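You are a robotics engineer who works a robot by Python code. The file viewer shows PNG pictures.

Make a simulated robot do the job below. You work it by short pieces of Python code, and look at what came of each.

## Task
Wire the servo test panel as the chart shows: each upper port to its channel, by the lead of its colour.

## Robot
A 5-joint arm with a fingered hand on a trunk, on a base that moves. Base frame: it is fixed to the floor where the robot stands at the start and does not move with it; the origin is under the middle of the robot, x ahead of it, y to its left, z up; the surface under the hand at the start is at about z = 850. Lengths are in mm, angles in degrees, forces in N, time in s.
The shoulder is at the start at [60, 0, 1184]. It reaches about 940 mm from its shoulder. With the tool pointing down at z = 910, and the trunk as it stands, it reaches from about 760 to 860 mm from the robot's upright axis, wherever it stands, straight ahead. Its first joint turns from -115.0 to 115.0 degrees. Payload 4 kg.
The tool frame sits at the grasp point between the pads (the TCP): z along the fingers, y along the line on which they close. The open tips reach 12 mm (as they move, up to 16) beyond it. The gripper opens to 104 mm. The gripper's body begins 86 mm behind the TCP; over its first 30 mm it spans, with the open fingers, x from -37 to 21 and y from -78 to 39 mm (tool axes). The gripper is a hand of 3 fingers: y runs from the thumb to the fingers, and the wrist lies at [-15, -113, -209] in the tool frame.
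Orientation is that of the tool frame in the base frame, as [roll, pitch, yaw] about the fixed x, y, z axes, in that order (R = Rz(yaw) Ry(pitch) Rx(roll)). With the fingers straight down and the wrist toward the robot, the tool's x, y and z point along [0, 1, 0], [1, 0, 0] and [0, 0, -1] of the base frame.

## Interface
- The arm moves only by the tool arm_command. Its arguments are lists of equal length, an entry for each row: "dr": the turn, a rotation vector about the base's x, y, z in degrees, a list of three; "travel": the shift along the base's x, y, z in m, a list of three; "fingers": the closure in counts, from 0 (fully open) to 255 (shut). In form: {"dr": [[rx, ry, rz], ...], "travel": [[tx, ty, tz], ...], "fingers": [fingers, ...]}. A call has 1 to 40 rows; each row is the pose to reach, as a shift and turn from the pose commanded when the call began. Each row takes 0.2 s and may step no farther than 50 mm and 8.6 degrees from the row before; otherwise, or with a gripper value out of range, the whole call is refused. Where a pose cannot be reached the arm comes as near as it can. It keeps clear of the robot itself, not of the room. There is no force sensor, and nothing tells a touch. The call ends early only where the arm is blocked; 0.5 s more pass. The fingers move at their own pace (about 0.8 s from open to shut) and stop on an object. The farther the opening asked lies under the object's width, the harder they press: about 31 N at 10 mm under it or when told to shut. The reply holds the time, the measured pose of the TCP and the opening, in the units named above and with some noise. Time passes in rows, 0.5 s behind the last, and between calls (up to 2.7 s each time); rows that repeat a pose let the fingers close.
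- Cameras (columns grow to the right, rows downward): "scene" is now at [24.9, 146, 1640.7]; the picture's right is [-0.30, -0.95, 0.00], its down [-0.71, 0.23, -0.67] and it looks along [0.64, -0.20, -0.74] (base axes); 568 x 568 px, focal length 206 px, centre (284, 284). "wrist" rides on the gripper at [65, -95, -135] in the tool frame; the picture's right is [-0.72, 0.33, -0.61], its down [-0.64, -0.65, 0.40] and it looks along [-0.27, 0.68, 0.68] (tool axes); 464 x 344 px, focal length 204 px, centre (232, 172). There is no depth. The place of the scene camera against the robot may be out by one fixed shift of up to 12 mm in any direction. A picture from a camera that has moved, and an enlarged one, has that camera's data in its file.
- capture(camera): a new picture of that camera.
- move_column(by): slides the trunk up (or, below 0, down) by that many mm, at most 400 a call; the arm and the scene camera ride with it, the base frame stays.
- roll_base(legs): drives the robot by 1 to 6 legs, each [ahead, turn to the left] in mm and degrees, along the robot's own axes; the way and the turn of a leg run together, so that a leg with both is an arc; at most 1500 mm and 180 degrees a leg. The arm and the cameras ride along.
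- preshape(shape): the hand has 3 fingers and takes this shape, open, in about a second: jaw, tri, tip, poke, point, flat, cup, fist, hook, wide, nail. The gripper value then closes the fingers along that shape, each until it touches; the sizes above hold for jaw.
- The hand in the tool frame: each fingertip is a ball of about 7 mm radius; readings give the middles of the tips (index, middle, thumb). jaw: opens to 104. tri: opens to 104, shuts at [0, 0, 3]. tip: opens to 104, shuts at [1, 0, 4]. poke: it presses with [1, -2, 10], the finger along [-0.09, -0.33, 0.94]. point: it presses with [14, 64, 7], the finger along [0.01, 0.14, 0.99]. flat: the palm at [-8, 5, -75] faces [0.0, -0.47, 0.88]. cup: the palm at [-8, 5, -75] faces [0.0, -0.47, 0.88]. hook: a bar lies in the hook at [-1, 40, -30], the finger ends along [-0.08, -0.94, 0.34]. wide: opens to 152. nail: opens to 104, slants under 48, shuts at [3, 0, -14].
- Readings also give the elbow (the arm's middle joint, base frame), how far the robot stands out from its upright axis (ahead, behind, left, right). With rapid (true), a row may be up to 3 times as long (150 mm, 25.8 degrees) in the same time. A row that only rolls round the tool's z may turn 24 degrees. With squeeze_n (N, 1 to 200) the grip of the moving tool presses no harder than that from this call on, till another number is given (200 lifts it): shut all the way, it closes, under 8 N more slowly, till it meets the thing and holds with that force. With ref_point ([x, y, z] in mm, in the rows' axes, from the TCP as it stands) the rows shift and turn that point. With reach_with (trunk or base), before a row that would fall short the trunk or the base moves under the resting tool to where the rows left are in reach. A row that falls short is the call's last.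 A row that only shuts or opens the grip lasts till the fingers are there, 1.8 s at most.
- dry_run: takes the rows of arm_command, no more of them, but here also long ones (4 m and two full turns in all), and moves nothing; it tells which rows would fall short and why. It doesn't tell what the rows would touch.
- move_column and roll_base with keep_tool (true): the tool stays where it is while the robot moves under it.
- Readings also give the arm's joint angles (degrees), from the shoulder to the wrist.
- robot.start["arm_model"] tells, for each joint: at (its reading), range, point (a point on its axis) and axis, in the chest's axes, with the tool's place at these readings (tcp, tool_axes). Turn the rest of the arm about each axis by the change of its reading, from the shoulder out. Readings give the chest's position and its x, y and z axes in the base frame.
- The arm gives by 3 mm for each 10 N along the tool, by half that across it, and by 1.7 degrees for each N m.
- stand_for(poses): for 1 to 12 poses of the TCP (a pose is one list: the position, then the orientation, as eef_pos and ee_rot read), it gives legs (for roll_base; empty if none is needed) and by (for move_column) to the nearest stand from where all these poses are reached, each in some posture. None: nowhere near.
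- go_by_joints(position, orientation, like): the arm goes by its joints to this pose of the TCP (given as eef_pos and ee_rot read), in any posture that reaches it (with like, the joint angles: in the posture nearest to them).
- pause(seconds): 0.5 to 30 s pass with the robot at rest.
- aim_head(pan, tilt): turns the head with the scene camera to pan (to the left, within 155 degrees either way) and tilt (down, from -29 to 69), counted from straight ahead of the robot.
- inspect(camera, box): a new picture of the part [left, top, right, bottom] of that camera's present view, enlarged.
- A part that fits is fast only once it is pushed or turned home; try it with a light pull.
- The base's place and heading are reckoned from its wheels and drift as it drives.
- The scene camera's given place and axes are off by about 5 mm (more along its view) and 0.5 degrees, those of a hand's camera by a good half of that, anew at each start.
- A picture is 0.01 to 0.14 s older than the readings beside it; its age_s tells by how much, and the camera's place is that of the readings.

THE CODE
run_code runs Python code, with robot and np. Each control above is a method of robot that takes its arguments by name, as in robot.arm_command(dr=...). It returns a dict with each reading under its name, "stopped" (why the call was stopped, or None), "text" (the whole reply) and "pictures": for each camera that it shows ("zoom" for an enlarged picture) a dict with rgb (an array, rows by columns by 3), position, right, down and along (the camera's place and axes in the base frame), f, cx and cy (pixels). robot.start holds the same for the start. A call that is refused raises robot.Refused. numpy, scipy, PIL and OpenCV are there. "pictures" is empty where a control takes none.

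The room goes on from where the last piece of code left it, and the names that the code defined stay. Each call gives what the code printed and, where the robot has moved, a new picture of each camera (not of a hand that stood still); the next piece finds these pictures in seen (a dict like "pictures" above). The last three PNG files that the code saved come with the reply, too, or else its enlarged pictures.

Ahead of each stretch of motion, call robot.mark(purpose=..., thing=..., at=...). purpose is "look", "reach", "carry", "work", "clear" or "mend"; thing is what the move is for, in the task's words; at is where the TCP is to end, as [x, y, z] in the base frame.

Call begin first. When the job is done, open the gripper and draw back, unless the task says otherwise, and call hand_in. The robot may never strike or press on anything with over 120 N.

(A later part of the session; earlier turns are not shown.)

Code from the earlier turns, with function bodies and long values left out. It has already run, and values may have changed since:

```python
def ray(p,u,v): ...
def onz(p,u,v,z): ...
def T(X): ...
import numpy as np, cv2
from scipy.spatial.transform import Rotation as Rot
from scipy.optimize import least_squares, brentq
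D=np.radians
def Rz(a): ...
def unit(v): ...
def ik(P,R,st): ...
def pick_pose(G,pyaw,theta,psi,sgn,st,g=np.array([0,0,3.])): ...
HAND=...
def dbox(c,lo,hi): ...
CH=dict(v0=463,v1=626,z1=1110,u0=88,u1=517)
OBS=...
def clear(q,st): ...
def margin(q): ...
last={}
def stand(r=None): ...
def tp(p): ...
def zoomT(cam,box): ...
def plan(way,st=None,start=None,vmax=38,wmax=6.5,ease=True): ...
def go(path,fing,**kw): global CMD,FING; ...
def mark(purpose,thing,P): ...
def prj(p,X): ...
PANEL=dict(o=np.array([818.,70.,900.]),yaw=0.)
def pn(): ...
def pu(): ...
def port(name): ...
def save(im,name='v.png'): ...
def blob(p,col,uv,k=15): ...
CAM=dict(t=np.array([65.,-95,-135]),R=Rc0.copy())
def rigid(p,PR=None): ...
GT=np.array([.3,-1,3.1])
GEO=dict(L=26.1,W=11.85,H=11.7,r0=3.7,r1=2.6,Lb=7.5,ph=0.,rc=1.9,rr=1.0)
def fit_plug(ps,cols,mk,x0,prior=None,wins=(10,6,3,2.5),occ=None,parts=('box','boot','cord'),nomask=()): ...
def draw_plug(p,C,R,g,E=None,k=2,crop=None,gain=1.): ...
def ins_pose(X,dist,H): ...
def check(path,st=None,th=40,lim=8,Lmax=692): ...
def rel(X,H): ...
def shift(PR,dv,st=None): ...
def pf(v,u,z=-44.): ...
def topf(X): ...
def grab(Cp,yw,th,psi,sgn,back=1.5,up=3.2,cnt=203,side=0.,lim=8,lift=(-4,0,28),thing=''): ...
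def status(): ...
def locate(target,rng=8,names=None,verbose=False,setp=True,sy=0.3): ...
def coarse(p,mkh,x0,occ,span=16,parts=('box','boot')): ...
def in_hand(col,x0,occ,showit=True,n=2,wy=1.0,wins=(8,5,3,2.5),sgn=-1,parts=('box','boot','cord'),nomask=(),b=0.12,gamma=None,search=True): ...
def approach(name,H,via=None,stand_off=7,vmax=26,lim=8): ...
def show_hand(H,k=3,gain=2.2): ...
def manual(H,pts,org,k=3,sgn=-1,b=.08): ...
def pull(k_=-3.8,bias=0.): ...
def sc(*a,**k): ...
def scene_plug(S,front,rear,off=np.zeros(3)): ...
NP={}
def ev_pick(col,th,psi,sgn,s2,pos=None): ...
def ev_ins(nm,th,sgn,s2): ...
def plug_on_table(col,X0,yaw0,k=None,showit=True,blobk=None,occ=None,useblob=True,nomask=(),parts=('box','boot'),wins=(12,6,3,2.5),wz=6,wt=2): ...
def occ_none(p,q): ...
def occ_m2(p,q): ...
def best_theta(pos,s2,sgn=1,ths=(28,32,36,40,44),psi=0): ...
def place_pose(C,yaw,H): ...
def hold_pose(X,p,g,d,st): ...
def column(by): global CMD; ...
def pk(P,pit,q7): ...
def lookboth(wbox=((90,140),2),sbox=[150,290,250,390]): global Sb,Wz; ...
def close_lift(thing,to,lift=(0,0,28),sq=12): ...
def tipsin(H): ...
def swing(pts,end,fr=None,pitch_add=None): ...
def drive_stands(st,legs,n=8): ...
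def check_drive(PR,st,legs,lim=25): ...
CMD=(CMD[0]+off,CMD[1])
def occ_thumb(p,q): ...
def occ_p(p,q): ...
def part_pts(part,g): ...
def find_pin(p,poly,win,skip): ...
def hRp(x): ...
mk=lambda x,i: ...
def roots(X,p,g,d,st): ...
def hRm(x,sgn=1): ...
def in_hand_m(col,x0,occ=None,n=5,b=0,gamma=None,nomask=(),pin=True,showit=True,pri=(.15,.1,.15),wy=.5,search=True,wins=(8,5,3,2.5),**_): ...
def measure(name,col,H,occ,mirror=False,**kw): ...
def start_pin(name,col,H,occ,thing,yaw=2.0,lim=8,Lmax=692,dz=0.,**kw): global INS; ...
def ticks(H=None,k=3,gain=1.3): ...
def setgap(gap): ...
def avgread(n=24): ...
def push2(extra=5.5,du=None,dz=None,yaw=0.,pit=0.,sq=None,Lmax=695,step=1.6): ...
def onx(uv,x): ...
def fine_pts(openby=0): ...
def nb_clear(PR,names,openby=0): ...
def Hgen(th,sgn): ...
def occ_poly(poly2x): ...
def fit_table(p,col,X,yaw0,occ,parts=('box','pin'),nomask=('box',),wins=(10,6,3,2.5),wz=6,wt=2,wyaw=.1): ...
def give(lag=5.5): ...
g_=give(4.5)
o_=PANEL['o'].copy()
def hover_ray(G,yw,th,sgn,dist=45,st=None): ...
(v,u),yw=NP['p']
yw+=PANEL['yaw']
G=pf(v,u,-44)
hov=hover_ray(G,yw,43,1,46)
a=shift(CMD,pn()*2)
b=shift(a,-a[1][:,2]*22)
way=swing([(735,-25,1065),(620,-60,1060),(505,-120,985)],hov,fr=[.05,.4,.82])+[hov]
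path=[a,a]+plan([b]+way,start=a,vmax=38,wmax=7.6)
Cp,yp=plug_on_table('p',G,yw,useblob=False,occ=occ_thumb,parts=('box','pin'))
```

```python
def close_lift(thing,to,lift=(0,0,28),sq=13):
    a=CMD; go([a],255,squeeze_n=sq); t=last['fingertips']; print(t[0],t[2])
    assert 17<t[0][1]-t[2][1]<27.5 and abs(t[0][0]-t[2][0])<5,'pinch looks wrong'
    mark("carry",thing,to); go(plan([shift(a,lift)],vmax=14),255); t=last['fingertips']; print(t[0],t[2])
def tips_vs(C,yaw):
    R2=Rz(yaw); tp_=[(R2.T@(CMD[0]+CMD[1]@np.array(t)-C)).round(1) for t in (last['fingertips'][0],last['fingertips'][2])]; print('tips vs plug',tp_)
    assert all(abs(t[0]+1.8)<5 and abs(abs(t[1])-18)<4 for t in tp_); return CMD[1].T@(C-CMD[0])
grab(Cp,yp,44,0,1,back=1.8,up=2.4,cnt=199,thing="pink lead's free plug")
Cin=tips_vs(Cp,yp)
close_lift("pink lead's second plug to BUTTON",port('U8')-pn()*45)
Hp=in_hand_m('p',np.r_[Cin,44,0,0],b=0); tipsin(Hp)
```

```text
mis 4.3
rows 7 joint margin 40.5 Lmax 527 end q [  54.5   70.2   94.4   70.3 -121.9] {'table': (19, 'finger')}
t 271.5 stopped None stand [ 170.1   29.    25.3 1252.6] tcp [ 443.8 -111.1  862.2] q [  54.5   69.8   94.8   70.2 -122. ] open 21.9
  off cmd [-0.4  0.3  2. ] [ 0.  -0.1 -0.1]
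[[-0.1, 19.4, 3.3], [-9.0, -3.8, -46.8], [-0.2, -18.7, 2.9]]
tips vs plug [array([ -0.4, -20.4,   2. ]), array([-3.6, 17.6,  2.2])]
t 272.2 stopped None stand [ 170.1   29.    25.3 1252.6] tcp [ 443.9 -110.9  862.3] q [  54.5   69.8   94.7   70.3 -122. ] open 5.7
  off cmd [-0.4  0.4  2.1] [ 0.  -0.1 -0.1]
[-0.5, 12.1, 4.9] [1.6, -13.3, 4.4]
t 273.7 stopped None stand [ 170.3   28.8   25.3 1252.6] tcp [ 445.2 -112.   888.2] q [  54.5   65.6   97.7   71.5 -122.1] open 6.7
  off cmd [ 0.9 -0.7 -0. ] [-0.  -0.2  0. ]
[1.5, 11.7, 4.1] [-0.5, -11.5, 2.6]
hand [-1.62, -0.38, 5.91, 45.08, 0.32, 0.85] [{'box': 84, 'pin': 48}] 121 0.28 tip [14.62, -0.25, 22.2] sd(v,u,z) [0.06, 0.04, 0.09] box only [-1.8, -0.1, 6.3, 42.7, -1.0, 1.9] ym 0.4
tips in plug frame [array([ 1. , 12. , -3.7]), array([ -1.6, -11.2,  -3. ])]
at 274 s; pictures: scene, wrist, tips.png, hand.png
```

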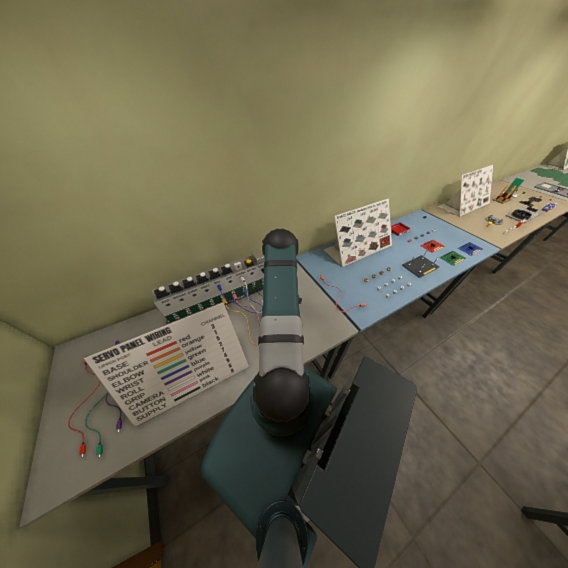

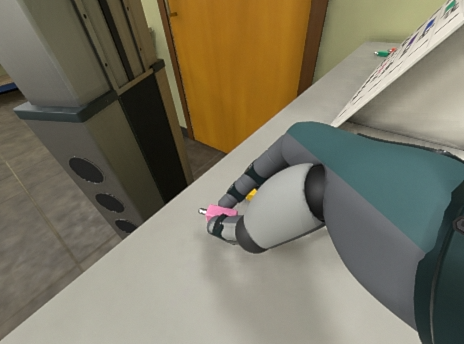

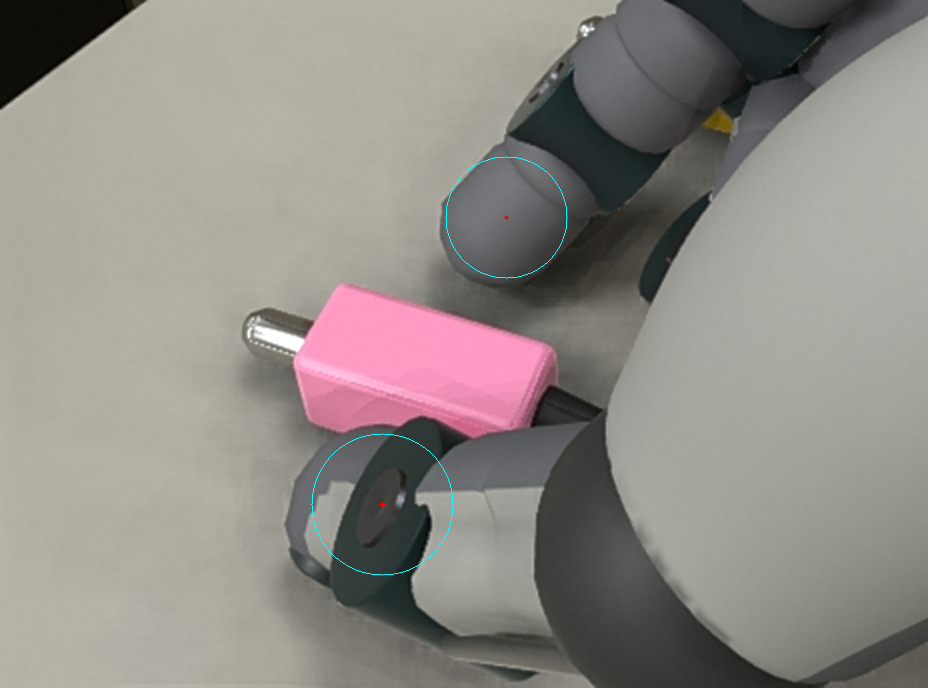

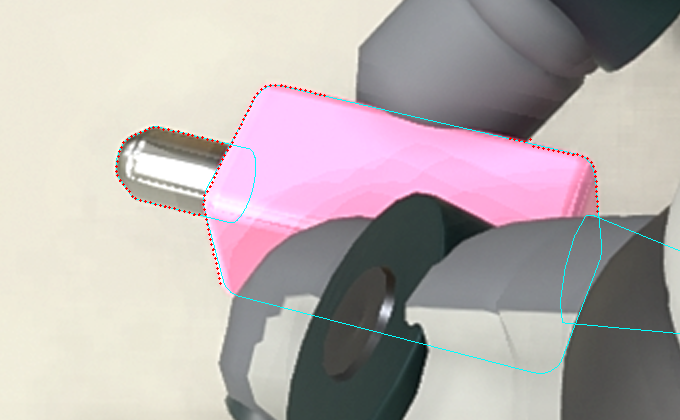

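```python
X=port('U8'); end=ins_pose(X,18,Hp)
way=swing([(470,-108,940),(545,-95,1010),(635,-90,1042),(715,-100,1028)],end,fr=[.1,.38,.68,.9])+[end]
path=plan(way,vmax=34,wmax=7.6); check(path,lim=15)
A6=port('L6')-pn()*34
print([int(np.linalg.norm(P+R@(Hp['C']-Hp['d']*21)-A6)) for P,R in path[::4]],[nb_clear(PR,['U7','U9']) for PR in path[-3:]])
mark("carry","pink lead's second plug to BUTTON",end[0])
go(path,255); print(last['fingertips'])
locate('U8',rng=8,verbose=True)
Hp=in_hand_m('p',Hp['x'],b=0.03,n=6); rel(port('U8'),Hp)
```

```text
rows 33 joint margin 24.3 Lmax 509 end q [ 45.6  38.2 120.2 -15.4  97.5] {}
[328, 301, 282, 269, 258, 243, 217, 183, 151] [{'U7': (44, 41), 'U9': (38, 31)}, {'U7': (39, 40), 'U9': (28, 22)}, {'U7': (38, 40), 'U9': (24, 18)}]
t 280.8 stopped None stand [ 170.2   28.9   25.3 1252.6] tcp [ 762.5 -110.9 1004.3] q [ 45.8  38.1 120.2 -15.1  97.4] open 7.8
  off cmd [-0.1 -1.4  0.6] [-0.1  0.2 -0.2]
[[0.7, 9.8, 4.4], [-9.3, -2.0, -57.6], [1.1, -11.8, 3.3]]
L6 [193.9 300.9] [809.22, 7.6, 891.51] r 8.13 sc 0.47 inl 17 False
L7 [205.2 255.6] [807.92, -50.54, 899.38] r 8.99 sc 0.32 inl 46 False
L8 [215.5 214. ] [806.55, -111.71, 908.74] r 7.50 sc 0.45 inl 18 False
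L9 [225.1 175.8] [805.43, -161.72, 898.38] r 8.08 sc 0.47 inl 18 False
U6 [141.5 341.2] [809.17, 5.53, 998.14] r 9.21 sc 0.69 inl 35 False
U7 [162.3 269.1] [808.0, -46.76, 1004.44] r 7.88 sc 0.33 inl 12 False
U8 [180.5 206. ] [806.68, -105.71, 999.48] r 8.97 sc 0.90 inl 72 True
U9 [196.6 150.2] [805.45, -160.6, 1000.24] r 8.95 sc 0.71 inl 48 True
locate U8 U8U9 [806.78, -105.73, 999.34, -0.19, 0.0, -1.04] moved [0.13, 1.59, -0.16] sd [0.29, 0.06, 0.52] res 0.3
hand [-1.33, -0.21, 6.57, 44.48, 2.2, 1.07] [{'box': 85, 'pin': 48}] 114 0.37 tip [15.07, 0.68, 22.67] sd(v,u,z) [0.07, 0.01, 0.14] box only [-1.6, 0.2, 7.2, 42.1, 1.0, 3.0] ym -0.7
tip rel socket [-17.44, -2.36, -0.36] dir err [-1.9, -0.5]
at 281 s; pictures: scene, wrist, hand.png
```

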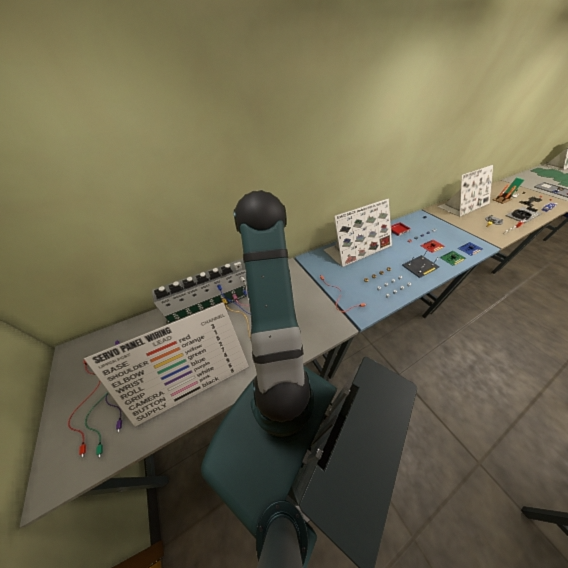

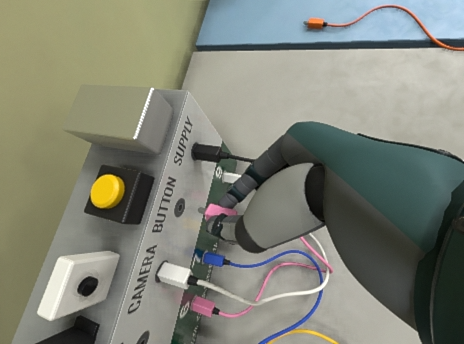

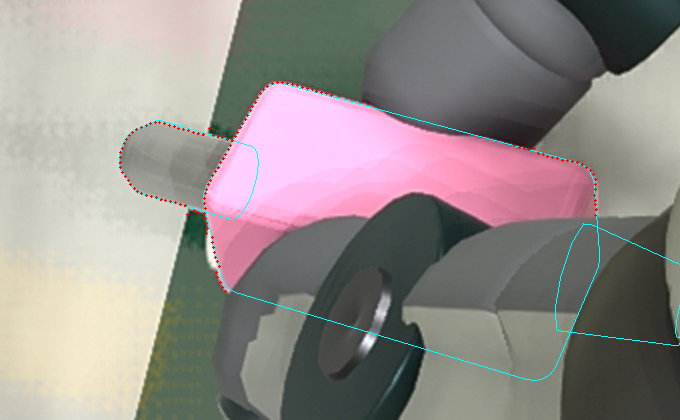

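```python
start_pin('U8','p',Hp,occ_p,"pink plug into BUTTON",yaw=-.5,mirror=True,b=.03,n=5,pin=False); ticks(gain=1.)
```

```text
rows 2 joint margin 29.2 Lmax 440 end q [ 44.5  40.9 114.2 -12.7  97.2] {'panel': (24, 'finger'), 'servos': (32, 'finger')}
t 282.9 stopped None stand [ 171.2   28.5   25.3 1251.6] tcp [ 784.2 -109.3 1004.5] q [ 44.9  39.9 116.2 -13.7  96.5] open 7.8
  off cmd [-2.4 -1.1  0.6] [-0.2  0.1  0.2]
locate U8 U8U9 [808.78, -106.0, 999.0, -0.1, 0.0, -1.25] moved [2.0, -0.27, -0.34] sd [0.22, 0.06, 0.5] res 0.3
hand [-1.64, -0.76, 4.88, 44.09, 2.78, 1.21] [{'box': 82}] 82 0.26 tip [14.86, 0.36, 20.86] sd(v,u,z) [0.06, 0.03, 0.13] box only [-1.6, -0.8, 4.9, 44.1, 2.8, 1.2] ym -0.7
tip rel socket [3.06, 0.05, 1.44] dir err [-1.2, 0.0]
  lag [ 2.  -0.2 -0.3] tips [0.7, 9.8, 4.4] [1.1, -11.8, 3.3]
at 283 s; pictures: scene, wrist, hand.png
```

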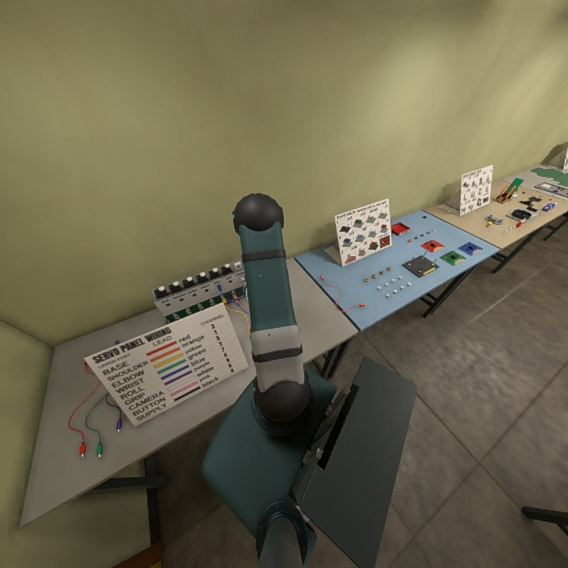

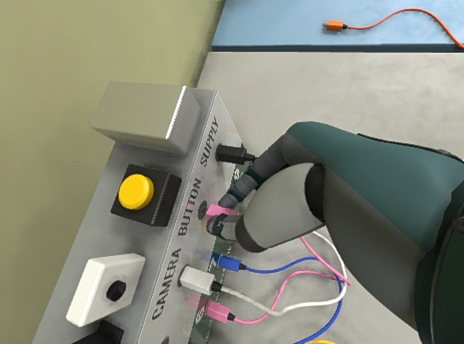

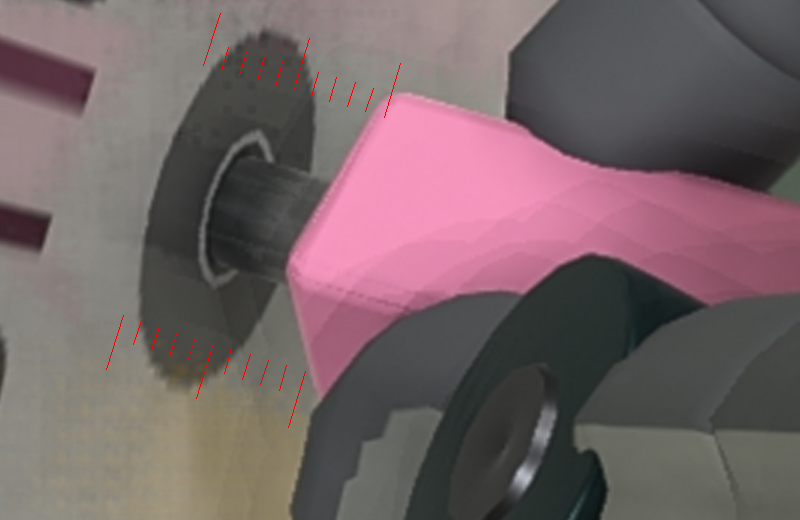

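```python
H=INS['H']; sft=unit(H['C']-CAM['t'])*1.5; H['C']=H['C']+sft; H['tip']=H['tip']+sft; INS['r']=rel(INS['X1'],H)
g_=give(4.5); print(g_); push2(extra=7.5,du=g_[0]*.7,dz=g_[1]*.7,yaw=0,pit=0,sq=16,step=2.2); ticks(gain=1.)
```

```text
tip rel socket [3.52, 0.05, 0.01] dir err [-1.2, 0.0]
[ 0.8 -1.2]
rows 7 joint margin 30.8 Lmax 442 end q [ 44.3  41.1 113.7 -12.7  95.8] {'panel': (19, 'finger'), 'servos': (27, 'finger')}
t 284.6 stopped None stand [ 168.9   27.9   25.3 1252. ] tcp [ 794.1 -108.5 1004.9] q [ 44.6  40.9 114.1 -12.7  95.9] open 7.2
  off cmd [-4.5 -0.3  1.5] [ 0.1  0.1 -0.3]
locate U8  [806.78, -105.73, 999.34, 0.0, 0.0, -1.28] moved [0.0, 0.0, 0.0] sd [10.0, 10.0, 10.0] res -1.0
hand [-3.3, -0.19, 5.4, 31.41, -5.99, 1.84] [{'box': 51}] 45 0.25 tip [16.22, -2.59, 17.32] sd(v,u,z) [0.17, 0.1, 0.59] box only [-3.3, -0.2, 5.4, 31.4, -6.0, 1.8] ym -0.3
tip rel socket [15.42, 1.2, 5.04] dir err [0.8, 15.2]
  lag [0. 0. 0.] tips [0.7, 9.8, 4.4] [0.8, -11.0, 2.8]
at 285 s; pictures: scene, wrist, hand.png
```

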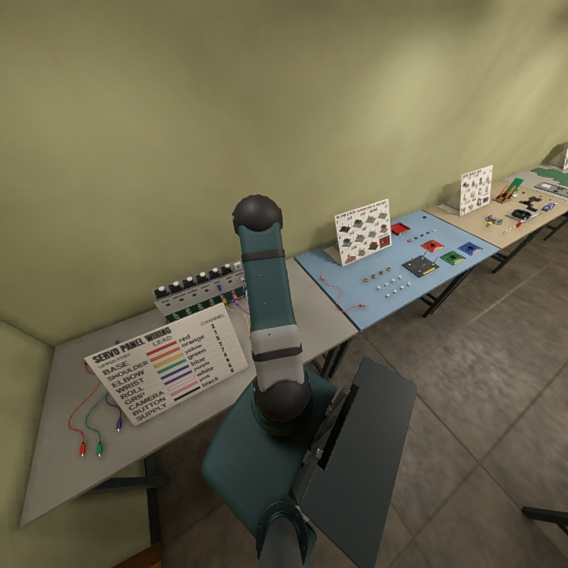

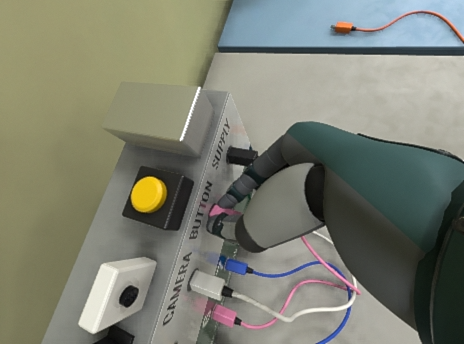

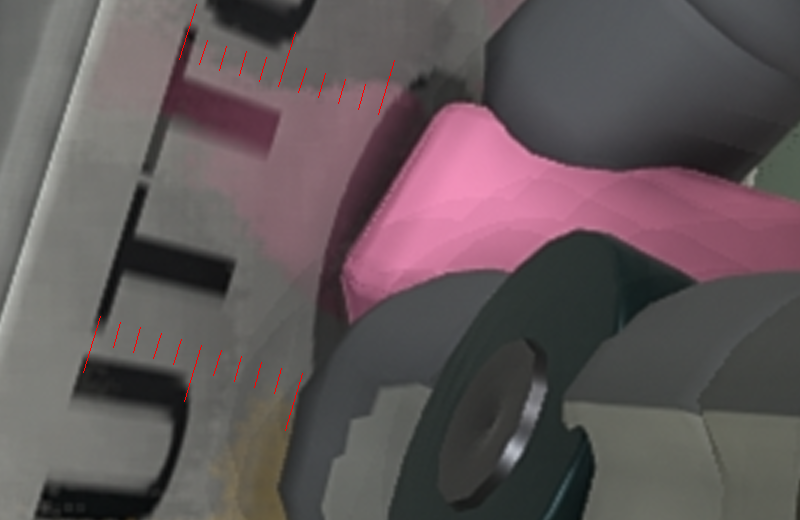

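```python
def ring_overlay(H,X,k=3,gain=1.):
    p=dict(H['pic']); pw=rigid(p); im=draw_plug(p,H['C'],H['R'],GEO,None,k=k,gain=gain)
    a=np.linspace(0,2*np.pi,60); Q=X+9.09*(np.cos(a)[:,None]*pu()+np.sin(a)[:,None]*np.array([0,0,1.]))
    cv2.polylines(im,[np.round(prj(pw,Q)*k).astype(np.int32)],True,(255,255,0),1)
    c=(prj(p,H['C']+H['d']*6)*k).astype(int); save(im[max(0,c[1]-260):c[1]+260,max(0,c[0]-400):c[0]+400],'hand.png')
Hq=in_hand_m('p',np.array([-5.2,0,2.9,44.5,2.5,1]),nomask=('box',),b=.03,n=6,pin=False,pri=(1,1,1),wins=(6,4,3,2.5)); r_=rel(INS['X'],Hq)
ring_overlay(Hq,CMD[0]+CMD[1]@(Hq['C']+Hq['d']*13))
```

```text
hand [-4.15, -1.43, 2.21, 44.65, 3.56, 1.33] [{'box': 64}] 64 0.22 tip [12.18, 0.0, 18.34] sd(v,u,z) [0.24, 0.05, 0.65] box only [-4.1, -1.4, 2.2, 44.6, 3.6, 1.3] ym -0.3
tip rel socket [13.36, 0.77, 0.61] dir err [-0.4, -0.9]
at 285 s; pictures: hand.png
```

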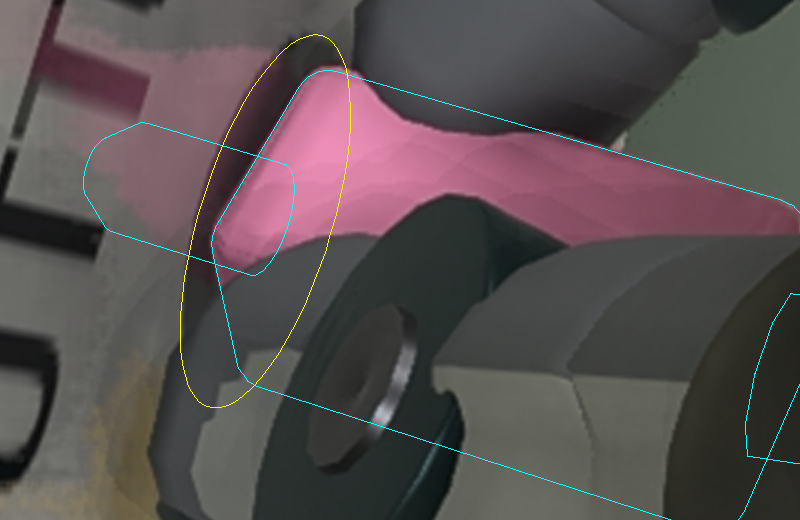

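```python
sft=unit(Hq['C']-CAM['t'])*1.5; Hq['C']=Hq['C']+sft; Hq['tip']=Hq['tip']+sft; Hq['x'][:3]+=sft
INS['H']=Hq; INS['r']=rel(INS['X'],Hq); INS['lag']=np.zeros(3); setgap(.2); INS['kw'].update(nomask=('box',),pri=(1,1,1))
pull(k_=-4.0); ring_overlay(INS['H'],CMD[0]+CMD[1]@(INS['H']['C']+INS['H']['d']*13))
```

```text
tip rel socket [13.78, 0.77, -0.83] dir err [-0.4, -0.9]
depth 9.8 lag [ 4.   0.8 -0.8]
t 285.6 stopped None stand [ 169.7   28.8   25.3 1250.8] tcp [ 792.8 -109.1 1003.5] q [ 44.8  40.5 114.9 -13.4  95.3] open 6.4
  off cmd [ 2.2 -0.4 -0.7] [-0.2  0.1  0. ]
locate U8 U9 [805.14, -106.11, 998.85, 0.0, 0.0, -1.28] moved [-1.63, -0.38, -0.49] sd [3.39, 3.0, 8.93] res 0.0
hand [-2.64, -1.82, 3.04, 44.57, 4.88, 1.97] [{'box': 70}] 67 0.21 tip [13.68, 0.14, 19.13] sd(v,u,z) [0.08, 0.04, 0.2] box only [-2.6, -1.8, 3.0, 44.6, 4.9, 2.0] ym -0.3
tip rel socket [8.63, 0.19, 2.23] dir err [-1.5, -1.5]
  lag [-1.6 -0.4 -0.5] tips [0.7, 9.8, 4.4] [3.2, -11.1, 2.6]
SLIPPED?
at 286 s; pictures: scene, wrist, hand.png
```

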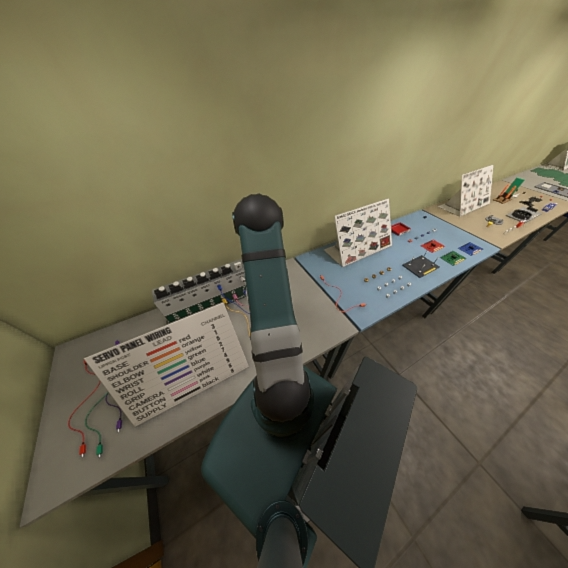

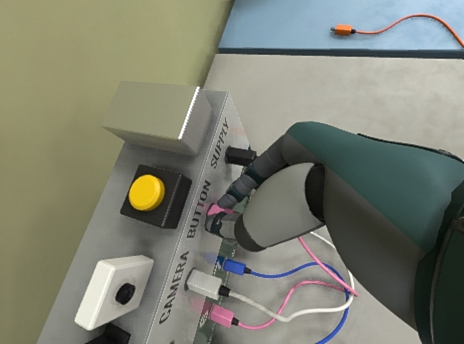

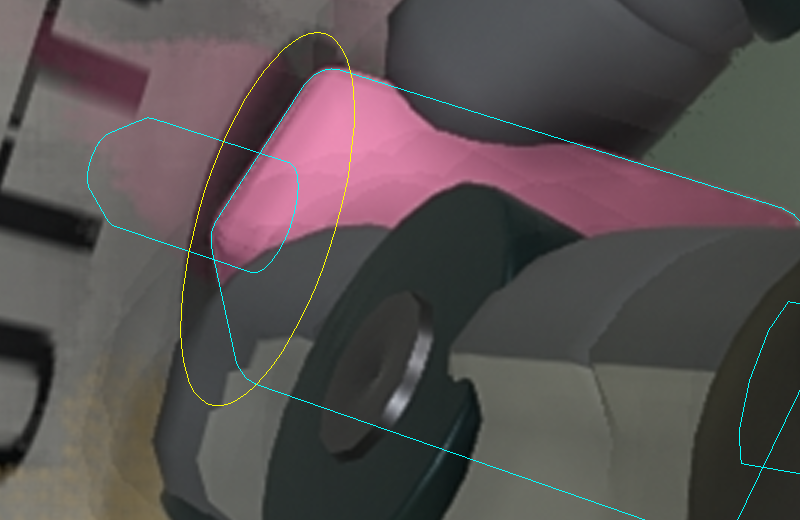

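```python
def sc_avg(box,n=4):
    ps=[zoomT('scene',box) for _ in range(n)]; p=dict(ps[0]); p['rgb']=np.mean([q['rgb'].astype(float) for q in ps],0).round().astype(np.uint8); return p
def big(p,k=1.6,g=1.3): return np.clip(cv2.resize(p['rgb'],None,fx=k,fy=k,interpolation=cv2.INTER_CUBIC)*g,0,255)
SL=sc_avg([50,325,190,465]); save(big(SL,1.8),'sl.png')
SC=sc_avg([75,255,285,465]); save(big(SC,1.8,1.1),'sc.png')
print(CH,PANEL,stand())
print(last['text'])
```

```text
{'v0': np.float64(464.28047636699455), 'v1': np.float64(610.2804763669945), 'z1': np.float64(1116.3165030892615), 'u0': np.float64(75.07577915085986), 'u1': np.float64(501.07577915085983)} {'o': array([810.5,  59.2, 899.3]), 'yaw': np.float64(-1.2827442376301474)} (np.float64(169.68389505103954), np.float64(28.77960667395945), np.float64(25.346383323258074), np.float64(1250.8))
t: 285.6
eef_pos: [696.3, -394.5, 1003.5]
ee_rot: [-138.9, -37.7, -47.8]
opening: 6.4
shape: tip
fingertips: [[0.7, 9.8, 4.4], [-9.7, -1.8, -58.2], [3.2, -11.1, 2.6]]
joint angles: [44.8, 40.5, 0.0, 114.9, 0.0, -13.4, 95.3]
elbow: [416.2, -194.0, 1485.8]
joints allow a turn about the tool's z of: [0.0, -10.0]
trunk travel left (down, up): [-765.0, 225.0]
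robot x, y, heading: [166.8, -36.9, 3.5]
stands out: [524.0, 286.0, 326.0, 438.0]
chest position: [168.3, -36.0, 1250.8]
chest axes: [[0.998, 0.0636, -0.0003], [-0.0636, 0.998, 0.0003], [0.0003, -0.0003, 1.0]]
head pan, tilt: [-55.1, 47.9]
at 286 s; pictures: sl.png, sc.png
```

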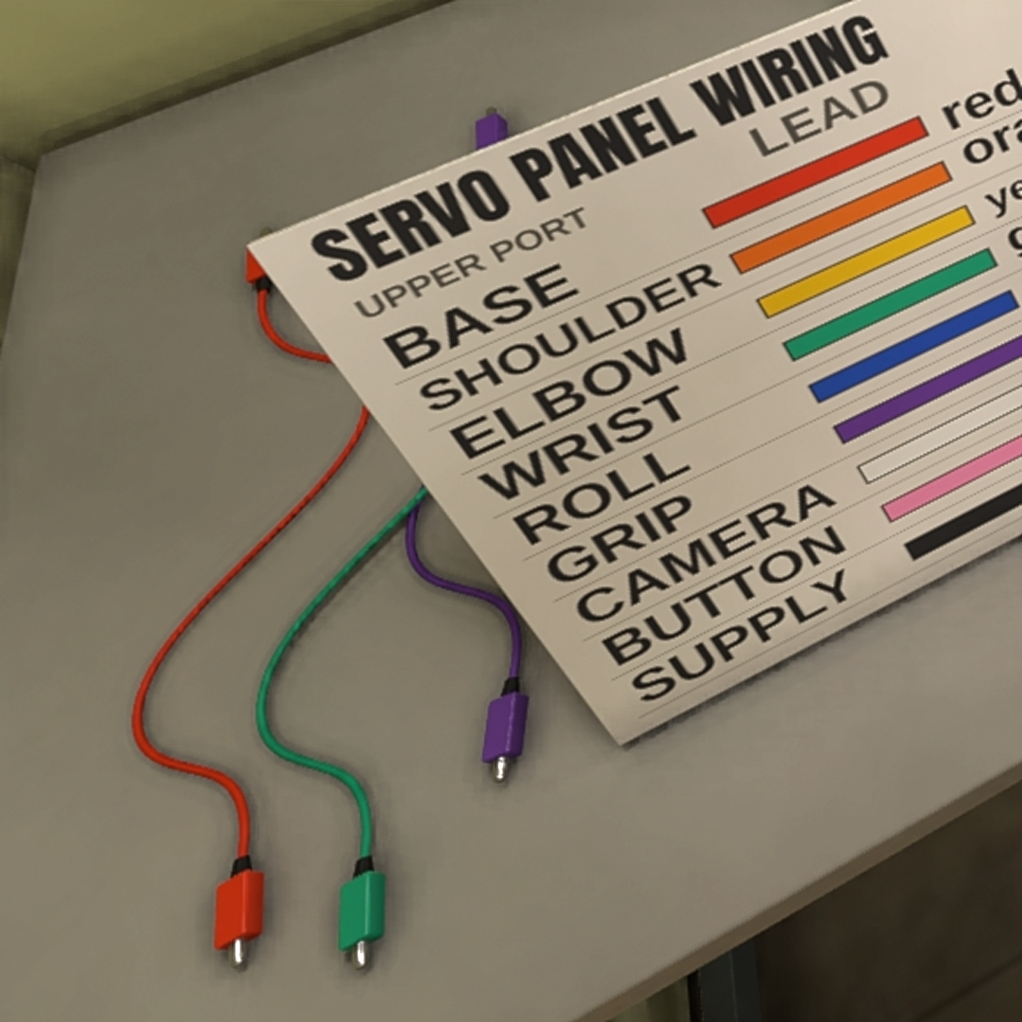

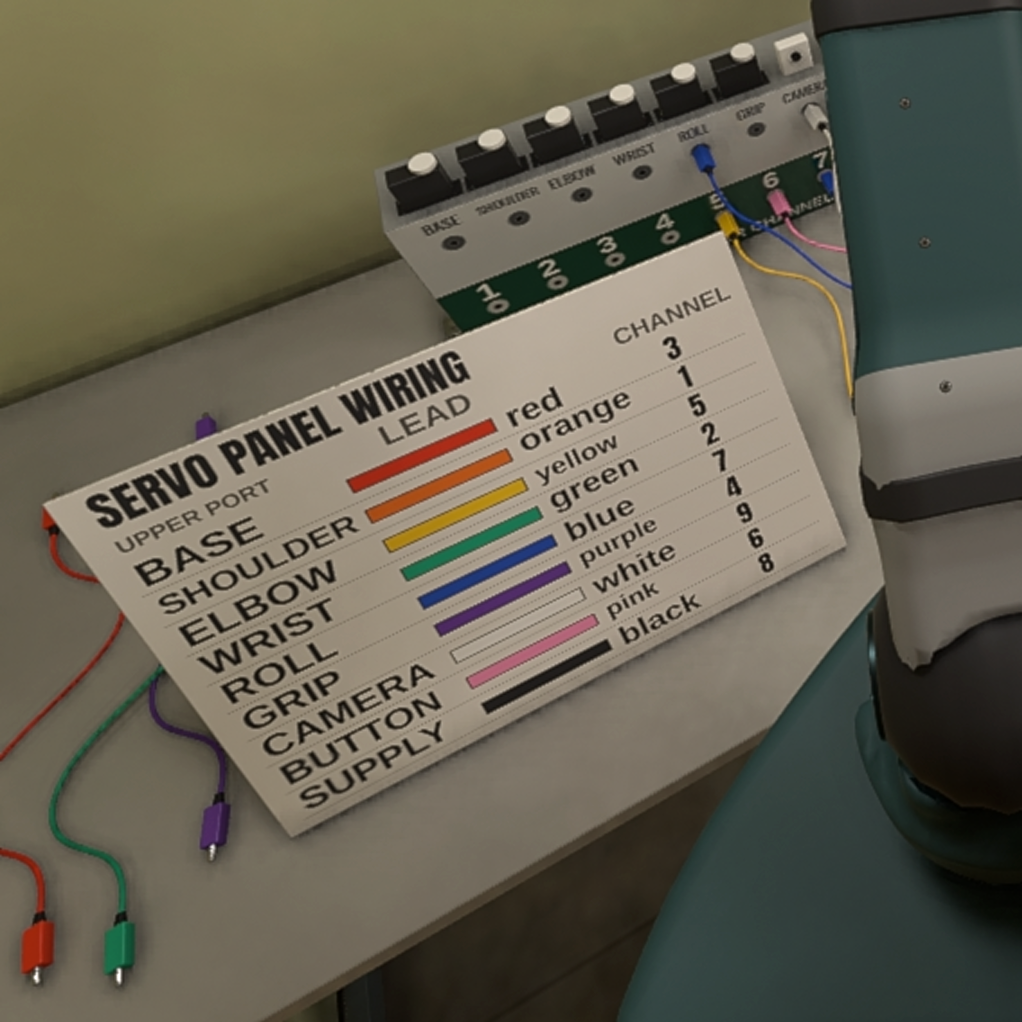

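```python
obs={'U1':(453,242),'U2':(518,218),'U3':(581,195),'U4':(642,172),'U6':(756,129),'L1':(498,305),'L2':(557,282),'L3':(614,260),'L4':(670,237)}
def adj(S,x):
    o=dict(S); R=Rot.from_rotvec(x[3:6],degrees=True).as_matrix(); o['position']=S['position']+x[:3]
    for k in ('right','down','along'): o[k]=R@S[k]
    return o
s=least_squares(lambda x:np.r_[np.concatenate([(prj(adj(SC,x),port(n))-np.array(uv)/1.8)/.5 for n,uv in obs.items()]),x[:3]/8,x[3:]/.5],np.zeros(6)); XS=s.x; print(XS,abs(s.fun[:18]).max()*.5)
S2=adj(SC,XS); zt=PANEL['o'][2]-50
BL=topf(onz(S2,293/1.8,836/1.8,zt+2)); BR=topf(onz(S2,846/1.8,547/1.8,zt+2)); print('BL',BL,'BR',BR)
def onu(S,uv,u):
    o,d=ray(S,*uv); o=topf(o); d=Rz(-PANEL['yaw'])@d; return o+d*(u-o[1])/d[1]
print('TL',onu(S2,(44/1.8,501/1.8),BL[1]))
for z in (205,210,215,220): print(z,topf(onz(S2,44/1.8,501/1.8,zt+50+z)),topf(onz(S2,723/1.8,232/1.8,zt+50+z)))
S3=adj(SL,XS)
for c,f,r in (('r',(238,968),(243,858)),('g',(360,968),(365,858)),('v',(499,781),(512,680))):
    print(c,scene_plug(S3,np.array(f)/1.8,np.array(r)/1.8),NP[c])
print('far',topf(onz(S3,491/1.8,108/1.8,zt+6)),topf(onz(S3,262/1.8,290/1.8,zt+6)))
print(OBS.keys())
```

```text
[-2.1 -2.6 -3.   0.2 -0.1 -0.4] 0.5585780354459757
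BL [-348.2  436.   -48. ] BR [-349.5   16.6  -48. ]
TL [-195.8  436.   213.8]
205 [-188.4  441.9  205. ] [-190.8   14.8  205. ]
210 [-192.6  438.5  210. ] [-195.    14.9  210. ]
215 [-196.8  435.2  215. ] [-199.2   15.1  215. ]
220 [-201.   431.8  220. ] [-203.4   15.3  220. ]
r (array([-336.1,  585.7]), np.float64(-178.03998537518504)) (array([-340.,  585.]), 180)
g (array([-361.6,  538.3]), np.float64(179.6020081823275)) (array([-367.,  538.]), 180)
v (array([-315.7,  481.7]), np.float64(172.03576525156757)) (array([-322.,  481.]), 180)
far [ 47.  485.8 -44. ] [-16.8 599.9 -44. ]
dict_keys(['chart', 'panel', 'servos', 'table', 'wall', 'bchart'])
at 286 s; pictures: none, as the robot has not moved
```

```python
CHP=dict(v0=-349.,v1=-197.5,z1=214.,u0=16.,u1=436.,vb=-157.)
def seg2(x,a,b):
    a=np.array(a,float); b=np.array(b,float); t=np.clip((x-a)@(b-a)/((b-a)@(b-a)),0,1); return np.linalg.norm(x-a-t*(b-a))
def topf_fast(c):
    a=D(PANEL['yaw']); d=c-PANEL['o']; cs,sn=np.cos(a),np.sin(a); return np.array([cs*d[0]+sn*d[1],-sn*d[0]+cs*d[1],d[2]])
def dchart2(c):
    p=topf_fast(c); x=np.array([p[0],p[2]]); A,B,E=(CHP['v0'],-50),(CHP['v1'],CHP['z1']),(CHP['vb'],-50)
    d2=min(seg2(x,A,B)-2,seg2(x,B,E)-2,seg2(x,A,E)-2)
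    ins=(x[1]+50)<(x[0]-A[0])*(B[1]+50)/(B[0]-A[0]) and (x[1]+50)<(E[0]-x[0])*(B[1]+50)/(E[0]-B[0])
    du=max(0,CHP['u0']-p[1],p[1]-CHP['u1'])
    return 0. if (ins and du==0) else np.hypot(max(d2,0),du)
OBS['chart']=dchart2
OBS['panel']=lambda c:dbox(topf_fast(c),(0,-258,-100),(90,260,142)); OBS['servos']=lambda c:dbox(topf_fast(c),(8,-255,100),(80,255,190))
HAND_OLD=list(HAND)
HAND[:]=[((68,-102,-142),22,'cam'),((40,-105,-145),14,'cam'),((15,-105,-148),16,'cam'),((-15,-71,-153),45,'flange'),((-10,-45,-115),32,'palm'),((-8,-20,-100),29,'palm'),((-8,10,-92),27,'palm'),
 ((5,31,-70),13,'knuckle'),((-14,30,-70),13,'knuckle'),((-12,28,-45),11,'mid'),((-12,8,-42),11,'mid'),((0,-35,-70),20,'thumb'),((0,-30,-38),12,'thumb'),((0,-23,-17),9,'thumb'),((4,29,-50),9.5,'finger'),((3,23,-32),8,'finger'),((2,18,-11),7.5,'finger')]
for c in 'rgv':
    X0=pf(*NP[c][0]); mk=lambda x,i:(np.array([x[0],x[1],zt+6.3]),Rz(x[2]),GEO)
    p=adj(sc_avg([*(prj(SC,X0)/SC['f']*0+prj(tp(robot.start['pictures']['scene']) if False else tp(seen['scene']),X0)-20),*(prj(tp(seen['scene']),X0)+20)],3),XS)
    X1=onz(p,*blob(p,c,prj(p,X0),15),zt+6)
    x,inf=fit_plug([p],c,mk,[X1[0],X1[1],179],parts=('box',),wins=(12,6,3,2.5)); print(c,topf(mk(x,0)[0]),x[2]-PANEL['yaw'],inf['n'],inf['inl'])
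    NP[c]=(topf(mk(x,0)[0])[:2],x[2]-PANEL['yaw'])
save(draw_plug(p,*mk(x,0),inf['E'][0],k=1),'plug.png')
for s2 in [(190,100,45,1250),(190,170,45,1250),(190,240,45,1250),(190,310,45,1250)]:
    print(s2)
    for th in (24,32,40):
        print('  ',th,' | '.join(ev_pick(c,th,0,-1,s2) for c in 'vgr'))
```

```text
r [-336.2  585.7  -43.7] 182.39130049751506 159 156
g [-362.8  538.1  -43.7] 180.58014145629915 157 152
v [-317.1  481.7  -43.7] 172.32049674270147 130 128
(190, 100, 45, 1250)
   24 v mis   2.3 L 650 mar  26 chart (0, 'knuckle') | g mis   1.8 L 677 mar  18 wall (51, 'fore') | r mis  -0.3 L 729 mar   3 wall (31, 'fore')
   32 v mis   8.3 L 669 mar  18 chart (5, 'knuckle') | g mis   7.8 L 695 mar   6 wall (41, 'fore') | r mis   5.8 L 747 mar  -1 wall (36, 'fore')
   40 v mis  13.0 L 690 mar   6 chart (16, 'knuckle') | g mis  12.6 L 716 mar  -3 wall (44, 'fore') | r mis  10.6 L 768 mar  -5 wall (41, 'fore')
(190, 170, 45, 1250)
   24 v mis  -3.1 L 597 mar  28 chart (-1, 'knuckle') | g mis  -2.3 L 618 mar  28 wall (56, 'fore') | r mis  -4.0 L 670 mar  21 wall (9, 'fore')
   32 v mis   2.9 L 615 mar  30 chart (2, 'knuckle') | g mis   3.7 L 636 mar  26 wall (47, 'fore') | r mis   2.0 L 688 mar  10 wall (0, 'fore')
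   40 v mis   7.5 L 637 mar  23 chart (12, 'knuckle') | g mis   8.4 L 658 mar  17 wall (37, 'fore') | r mis   6.8 L 709 mar  -3 wall (-2, 'fore')
(190, 240, 45, 1250)
   24 v mis  -9.9 L 548 mar  28 chart (-3, 'knuckle') | g mis  -7.6 L 562 mar  28 chart (56, 'knuckle') | r mis  -8.6 L 613 mar  28 wall (16, 'fore')
   32 v mis  -4.1 L 567 mar  38 chart (-2, 'knuckle') | g mis  -1.7 L 581 mar  37 chart (57, 'knuckle') | r mis  -2.7 L 632 mar  27 wall (8, 'fore')
   40 v mis   0.5 L 588 mar  32 chart (6, 'knuckle') | g mis   2.9 L 602 mar  30 wall (48, 'fore') | r mis   2.0 L 653 mar  19 wall (-1, 'fore')
(190, 310, 45, 1250)
   24 v mis -18.7 L 506 mar  28 chart (-9, 'knuckle') | g mis -14.6 L 511 mar  28 chart (55, 'knuckle') | r mis -14.6 L 561 mar  28 wall (25, 'fore')
   32 v mis -13.1 L 525 mar  38 chart (-6, 'knuckle') | g mis  -8.9 L 530 mar  38 chart (52, 'knuckle') | r mis  -8.8 L 579 mar  37 wall (20, 'fore')
   40 v mis  -8.6 L 546 mar  40 chart (0, 'knuckle') | g mis  -4.5 L 551 mar  39 chart (54, 'knuckle') | r mis  -4.2 L 601 mar  30 wall (12, 'fore')
at 286 s; pictures: plug.png
```

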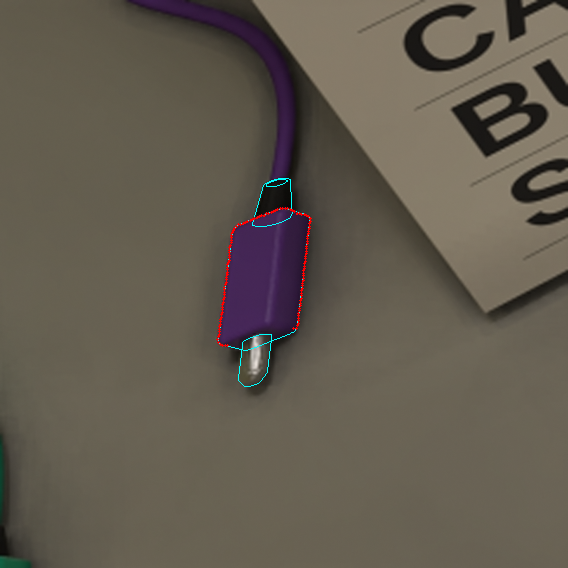

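```python
def ev_ins2(nm,th,sgn,s2,deps=(-6,0,11,16)):
    H_=Hgen(th,sgn); w={}; Lm=0; mm=999
    for dep in deps:
        try: P,R=hold_pose(port(nm)+pn()*min(dep,11),pn(),H_['tip'],H_['d'],s2)
        except Exception: return nm+' none'
        q,o,L=ik(P,R,s2); Lm=max(Lm,L); mm=min(mm,margin(q))
        for k,v in clear(q,s2).items():
            if k not in w or v[0]<w[k][0]: w[k]=v
    return '%s L%.0f m%.0f ch%s pa%s'%(nm,Lm,mm,w['chart'],w['panel'])
for s2 in [(190,100,45,1400),(190,240,45,1400),(190,240,45,1250),(190,350,45,1400)]:
    print(s2)
    for th in (20,24,28,32):
        print('  ',th,' | '.join(ev_ins2(n,th,-1,s2) for n in ('L1','L2','L4')))
    for th in (28,34):
        print('  M',th,' | '.join(ev_ins2(n,th,1,s2) for n in ('L1','L2','L4')))
def nat_pick(v,u,th,sgn,s2,guess):
    P,R,m=pick_pose(pf(v,u,-41),guess,th,0,sgn,s2,GT); q,o,L=ik(P,R,s2); c=clear(q,s2); c.pop('table'); k=min(c,key=lambda k:c[k][0])
    return 'pin %4.0f L%.0f m%.0f %s%s'%(guess+m-PANEL['yaw'],L,margin(q),k,c[k])
print('behind')
for s2 in [(190,240,45,1400),(190,240,45,1470),(200,400,45,1450)]:
    for v,u in ((40,360),(80,360),(120,360),(80,430)):
        print(s2,v,u,' | '.join(nat_pick(v,u,th,1,s2,70) for th in (28,36,44)))
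```

```text
(190, 100, 45, 1400)
   20 L1 L597 m68 ch(20, 'cam') pa(7, 'mid') | L2 L585 m64 ch(20, 'cam') pa(7, 'mid') | L4 L574 m61 ch(20, 'cam') pa(7, 'mid')
   24 L1 L586 m64 ch(11, 'cam') pa(10, 'mid') | L2 L574 m61 ch(11, 'cam') pa(10, 'mid') | L4 L564 m58 ch(11, 'cam') pa(10, 'mid')
   28 L1 L575 m62 ch(3, 'cam') pa(13, 'mid') | L2 L564 m59 ch(3, 'cam') pa(13, 'mid') | L4 L554 m56 ch(3, 'cam') pa(13, 'mid')
   32 L1 L565 m59 ch(-5, 'cam') pa(15, 'thumb') | L2 L555 m56 ch(-5, 'cam') pa(15, 'thumb') | L4 L545 m54 ch(-4, 'cam') pa(15, 'thumb')
  M 28 L1 L547 m51 ch(1, 'fore') pa(11, 'finger') | L2 L540 m52 ch(1, 'fore') pa(11, 'finger') | L4 L538 m52 ch(1, 'fore') pa(11, 'finger')
  M 34 L1 L539 m46 ch(-19, 'fore') pa(12, 'finger') | L2 L531 m50 ch(-19, 'fore') pa(12, 'finger') | L4 L528 m50 ch(-18, 'fore') pa(12, 'finger')
(190, 240, 45, 1400)
   20 L1 L578 m62 ch(20, 'cam') pa(7, 'mid') | L2 L577 m62 ch(20, 'cam') pa(7, 'mid') | L4 L586 m54 ch(20, 'cam') pa(7, 'mid')
   24 L1 L567 m59 ch(11, 'cam') pa(10, 'mid') | L2 L566 m59 ch(11, 'cam') pa(10, 'mid') | L4 L576 m54 ch(11, 'cam') pa(10, 'mid')
   28 L1 L558 m57 ch(3, 'cam') pa(13, 'mid') | L2 L557 m57 ch(3, 'cam') pa(13, 'mid') | L4 L567 m52 ch(3, 'cam') pa(13, 'mid')
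   32 L1 L549 m55 ch(-4, 'cam') pa(15, 'thumb') | L2 L548 m54 ch(-4, 'cam') pa(15, 'thumb') | L4 L558 m49 ch(-4, 'cam') pa(15, 'thumb')
  M 28 L1 L539 m52 ch(1, 'fore') pa(11, 'finger') | L2 L542 m53 ch(1, 'fore') pa(11, 'finger') | L4 L561 m46 ch(2, 'fore') pa(11, 'finger')
  M 34 L1 L530 m50 ch(-18, 'fore') pa(12, 'finger') | L2 L533 m51 ch(-18, 'fore') pa(12, 'finger') | L4 L550 m46 ch(-18, 'fore') pa(12, 'finger')
(190, 240, 45, 1250)
   20 L1 L526 m48 ch(20, 'cam') pa(7, 'mid') | L2 L524 m48 ch(20, 'cam') pa(7, 'mid') | L4 L534 m50 ch(20, 'cam') pa(7, 'mid')
   24 L1 L513 m45 ch(11, 'cam') pa(10, 'mid') | L2 L511 m45 ch(11, 'cam') pa(10, 'mid') | L4 L521 m47 ch(11, 'cam') pa(10, 'mid')
   28 L1 L501 m43 ch(3, 'cam') pa(13, 'mid') | L2 L499 m42 ch(3, 'cam') pa(13, 'mid') | L4 L509 m45 ch(3, 'cam') pa(13, 'mid')
   32 L1 L489 m40 ch(-4, 'cam') pa(15, 'thumb') | L2 L488 m40 ch(-4, 'cam') pa(15, 'thumb') | L4 L498 m42 ch(-4, 'cam') pa(15, 'thumb')
  M 28 L1 L477 m37 ch(0, 'fore') pa(11, 'finger') | L2 L481 m38 ch(0, 'fore') pa(11, 'finger') | L4 L502 m43 ch(-1, 'fore') pa(11, 'finger')
  M 34 L1 L463 m34 ch(-18, 'fore') pa(12, 'finger') | L2 L466 m35 ch(-18, 'fore') pa(12, 'finger') | L4 L486 m39 ch(-18, 'fore') pa(12, 'finger')
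(190, 350, 45, 1400)
   20 L1 L582 m60 ch(20, 'cam') pa(7, 'mid') | L2 L589 m54 ch(20, 'cam') pa(7, 'mid') | L4 L614 m44 ch(20, 'cam') pa(7, 'mid')
   24 L1 L571 m60 ch(11, 'cam') pa(10, 'mid') | L2 L578 m54 ch(11, 'cam') pa(10, 'mid') | L4 L604 m44 ch(11, 'cam') pa(10, 'mid')
   28 L1 L562 m58 ch(3, 'cam') pa(13, 'mid') | L2 L569 m52 ch(3, 'cam') pa(13, 'mid') | L4 L594 m41 ch(3, 'cam') pa(13, 'mid')
   32 L1 L553 m55 ch(-4, 'cam') pa(15, 'thumb') | L2 L560 m49 ch(-4, 'cam') pa(15, 'thumb') | L4 L585 m37 ch(-4, 'cam') pa(15, 'thumb')
  M 28 L1 L552 m52 ch(2, 'fore') pa(11, 'finger') | L2 L563 m46 ch(2, 'fore') pa(11, 'finger') | L4 L596 m36 ch(1, 'fore') pa(11, 'finger')
  M 34 L1 L541 m52 ch(-18, 'fore') pa(12, 'finger') | L2 L552 m46 ch(-18, 'fore') pa(12, 'finger') | L4 L583 m36 ch(-18, 'fore') pa(12, 'finger')
behind
(190, 240, 45, 1400) 40 360 pin   68 L604 m65 chart(1, 'fore') | pin   62 L601 m64 chart(-15, 'fore') | pin   57 L601 m61 chart(-36, 'fore')
(190, 240, 45, 1400) 80 360 pin   68 L636 m59 panel(4, 'flange') | pin   61 L632 m60 chart(0, 'fore') | pin   57 L631 m58 chart(-17, 'fore')
(190, 240, 45, 1400) 120 360 pin   67 L669 m44 panel(-2, 'fore') | pin   61 L663 m47 panel(-2, 'flange') | pin   56 L662 m47 chart(-9, 'fore')
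(190, 240, 45, 1400) 80 430 pin   73 L652 m52 chart(14, 'fore') | pin   67 L647 m54 chart(-1, 'fore') | pin   62 L646 m55 chart(-17, 'fore')
(190, 240, 45, 1470) 40 360 pin   68 L649 m52 chart(-4, 'fore') | pin   62 L647 m50 chart(-22, 'fore') | pin   57 L650 m47 chart(-45, 'fore')
(190, 240, 45, 1470) 80 360 pin   68 L678 m38 chart(4, 'fore') | pin   61 L676 m39 chart(-14, 'fore') | pin   57 L678 m38 chart(-31, 'fore')
(190, 240, 45, 1470) 120 360 pin   67 L709 m10 chart(-12, 'fore') | pin   61 L706 m10 chart(-30, 'fore') | pin   56 L706 m10 chart(-47, 'fore')
(190, 240, 45, 1470) 80 430 pin   73 L693 m24 chart(-5, 'fore') | pin   67 L690 m27 chart(-20, 'fore') | pin   62 L691 m26 chart(-36, 'fore')
(200, 400, 45, 1450) 40 360 pin   54 L617 m58 chart(-6, 'fore') | pin   47 L616 m56 chart(-23, 'fore') | pin   43 L619 m53 chart(-40, 'fore')
(200, 400, 45, 1450) 80 360 pin   54 L648 m54 chart(13, 'fore') | pin   48 L646 m53 chart(-6, 'fore') | pin   43 L647 m50 chart(-25, 'fore')
(200, 400, 45, 1450) 120 360 pin   54 L679 m37 chart(20, 'fore') | pin   48 L676 m39 chart(5, 'fore') | pin   43 L676 m39 chart(-16, 'fore')
(200, 400, 45, 1450) 80 430 pin   60 L650 m53 chart(14, 'fore') | pin   54 L647 m52 chart(-4, 'fore') | pin   49 L649 m50 chart(-23, 'fore')
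at 286 s; pictures: none, as the robot has not moved
```

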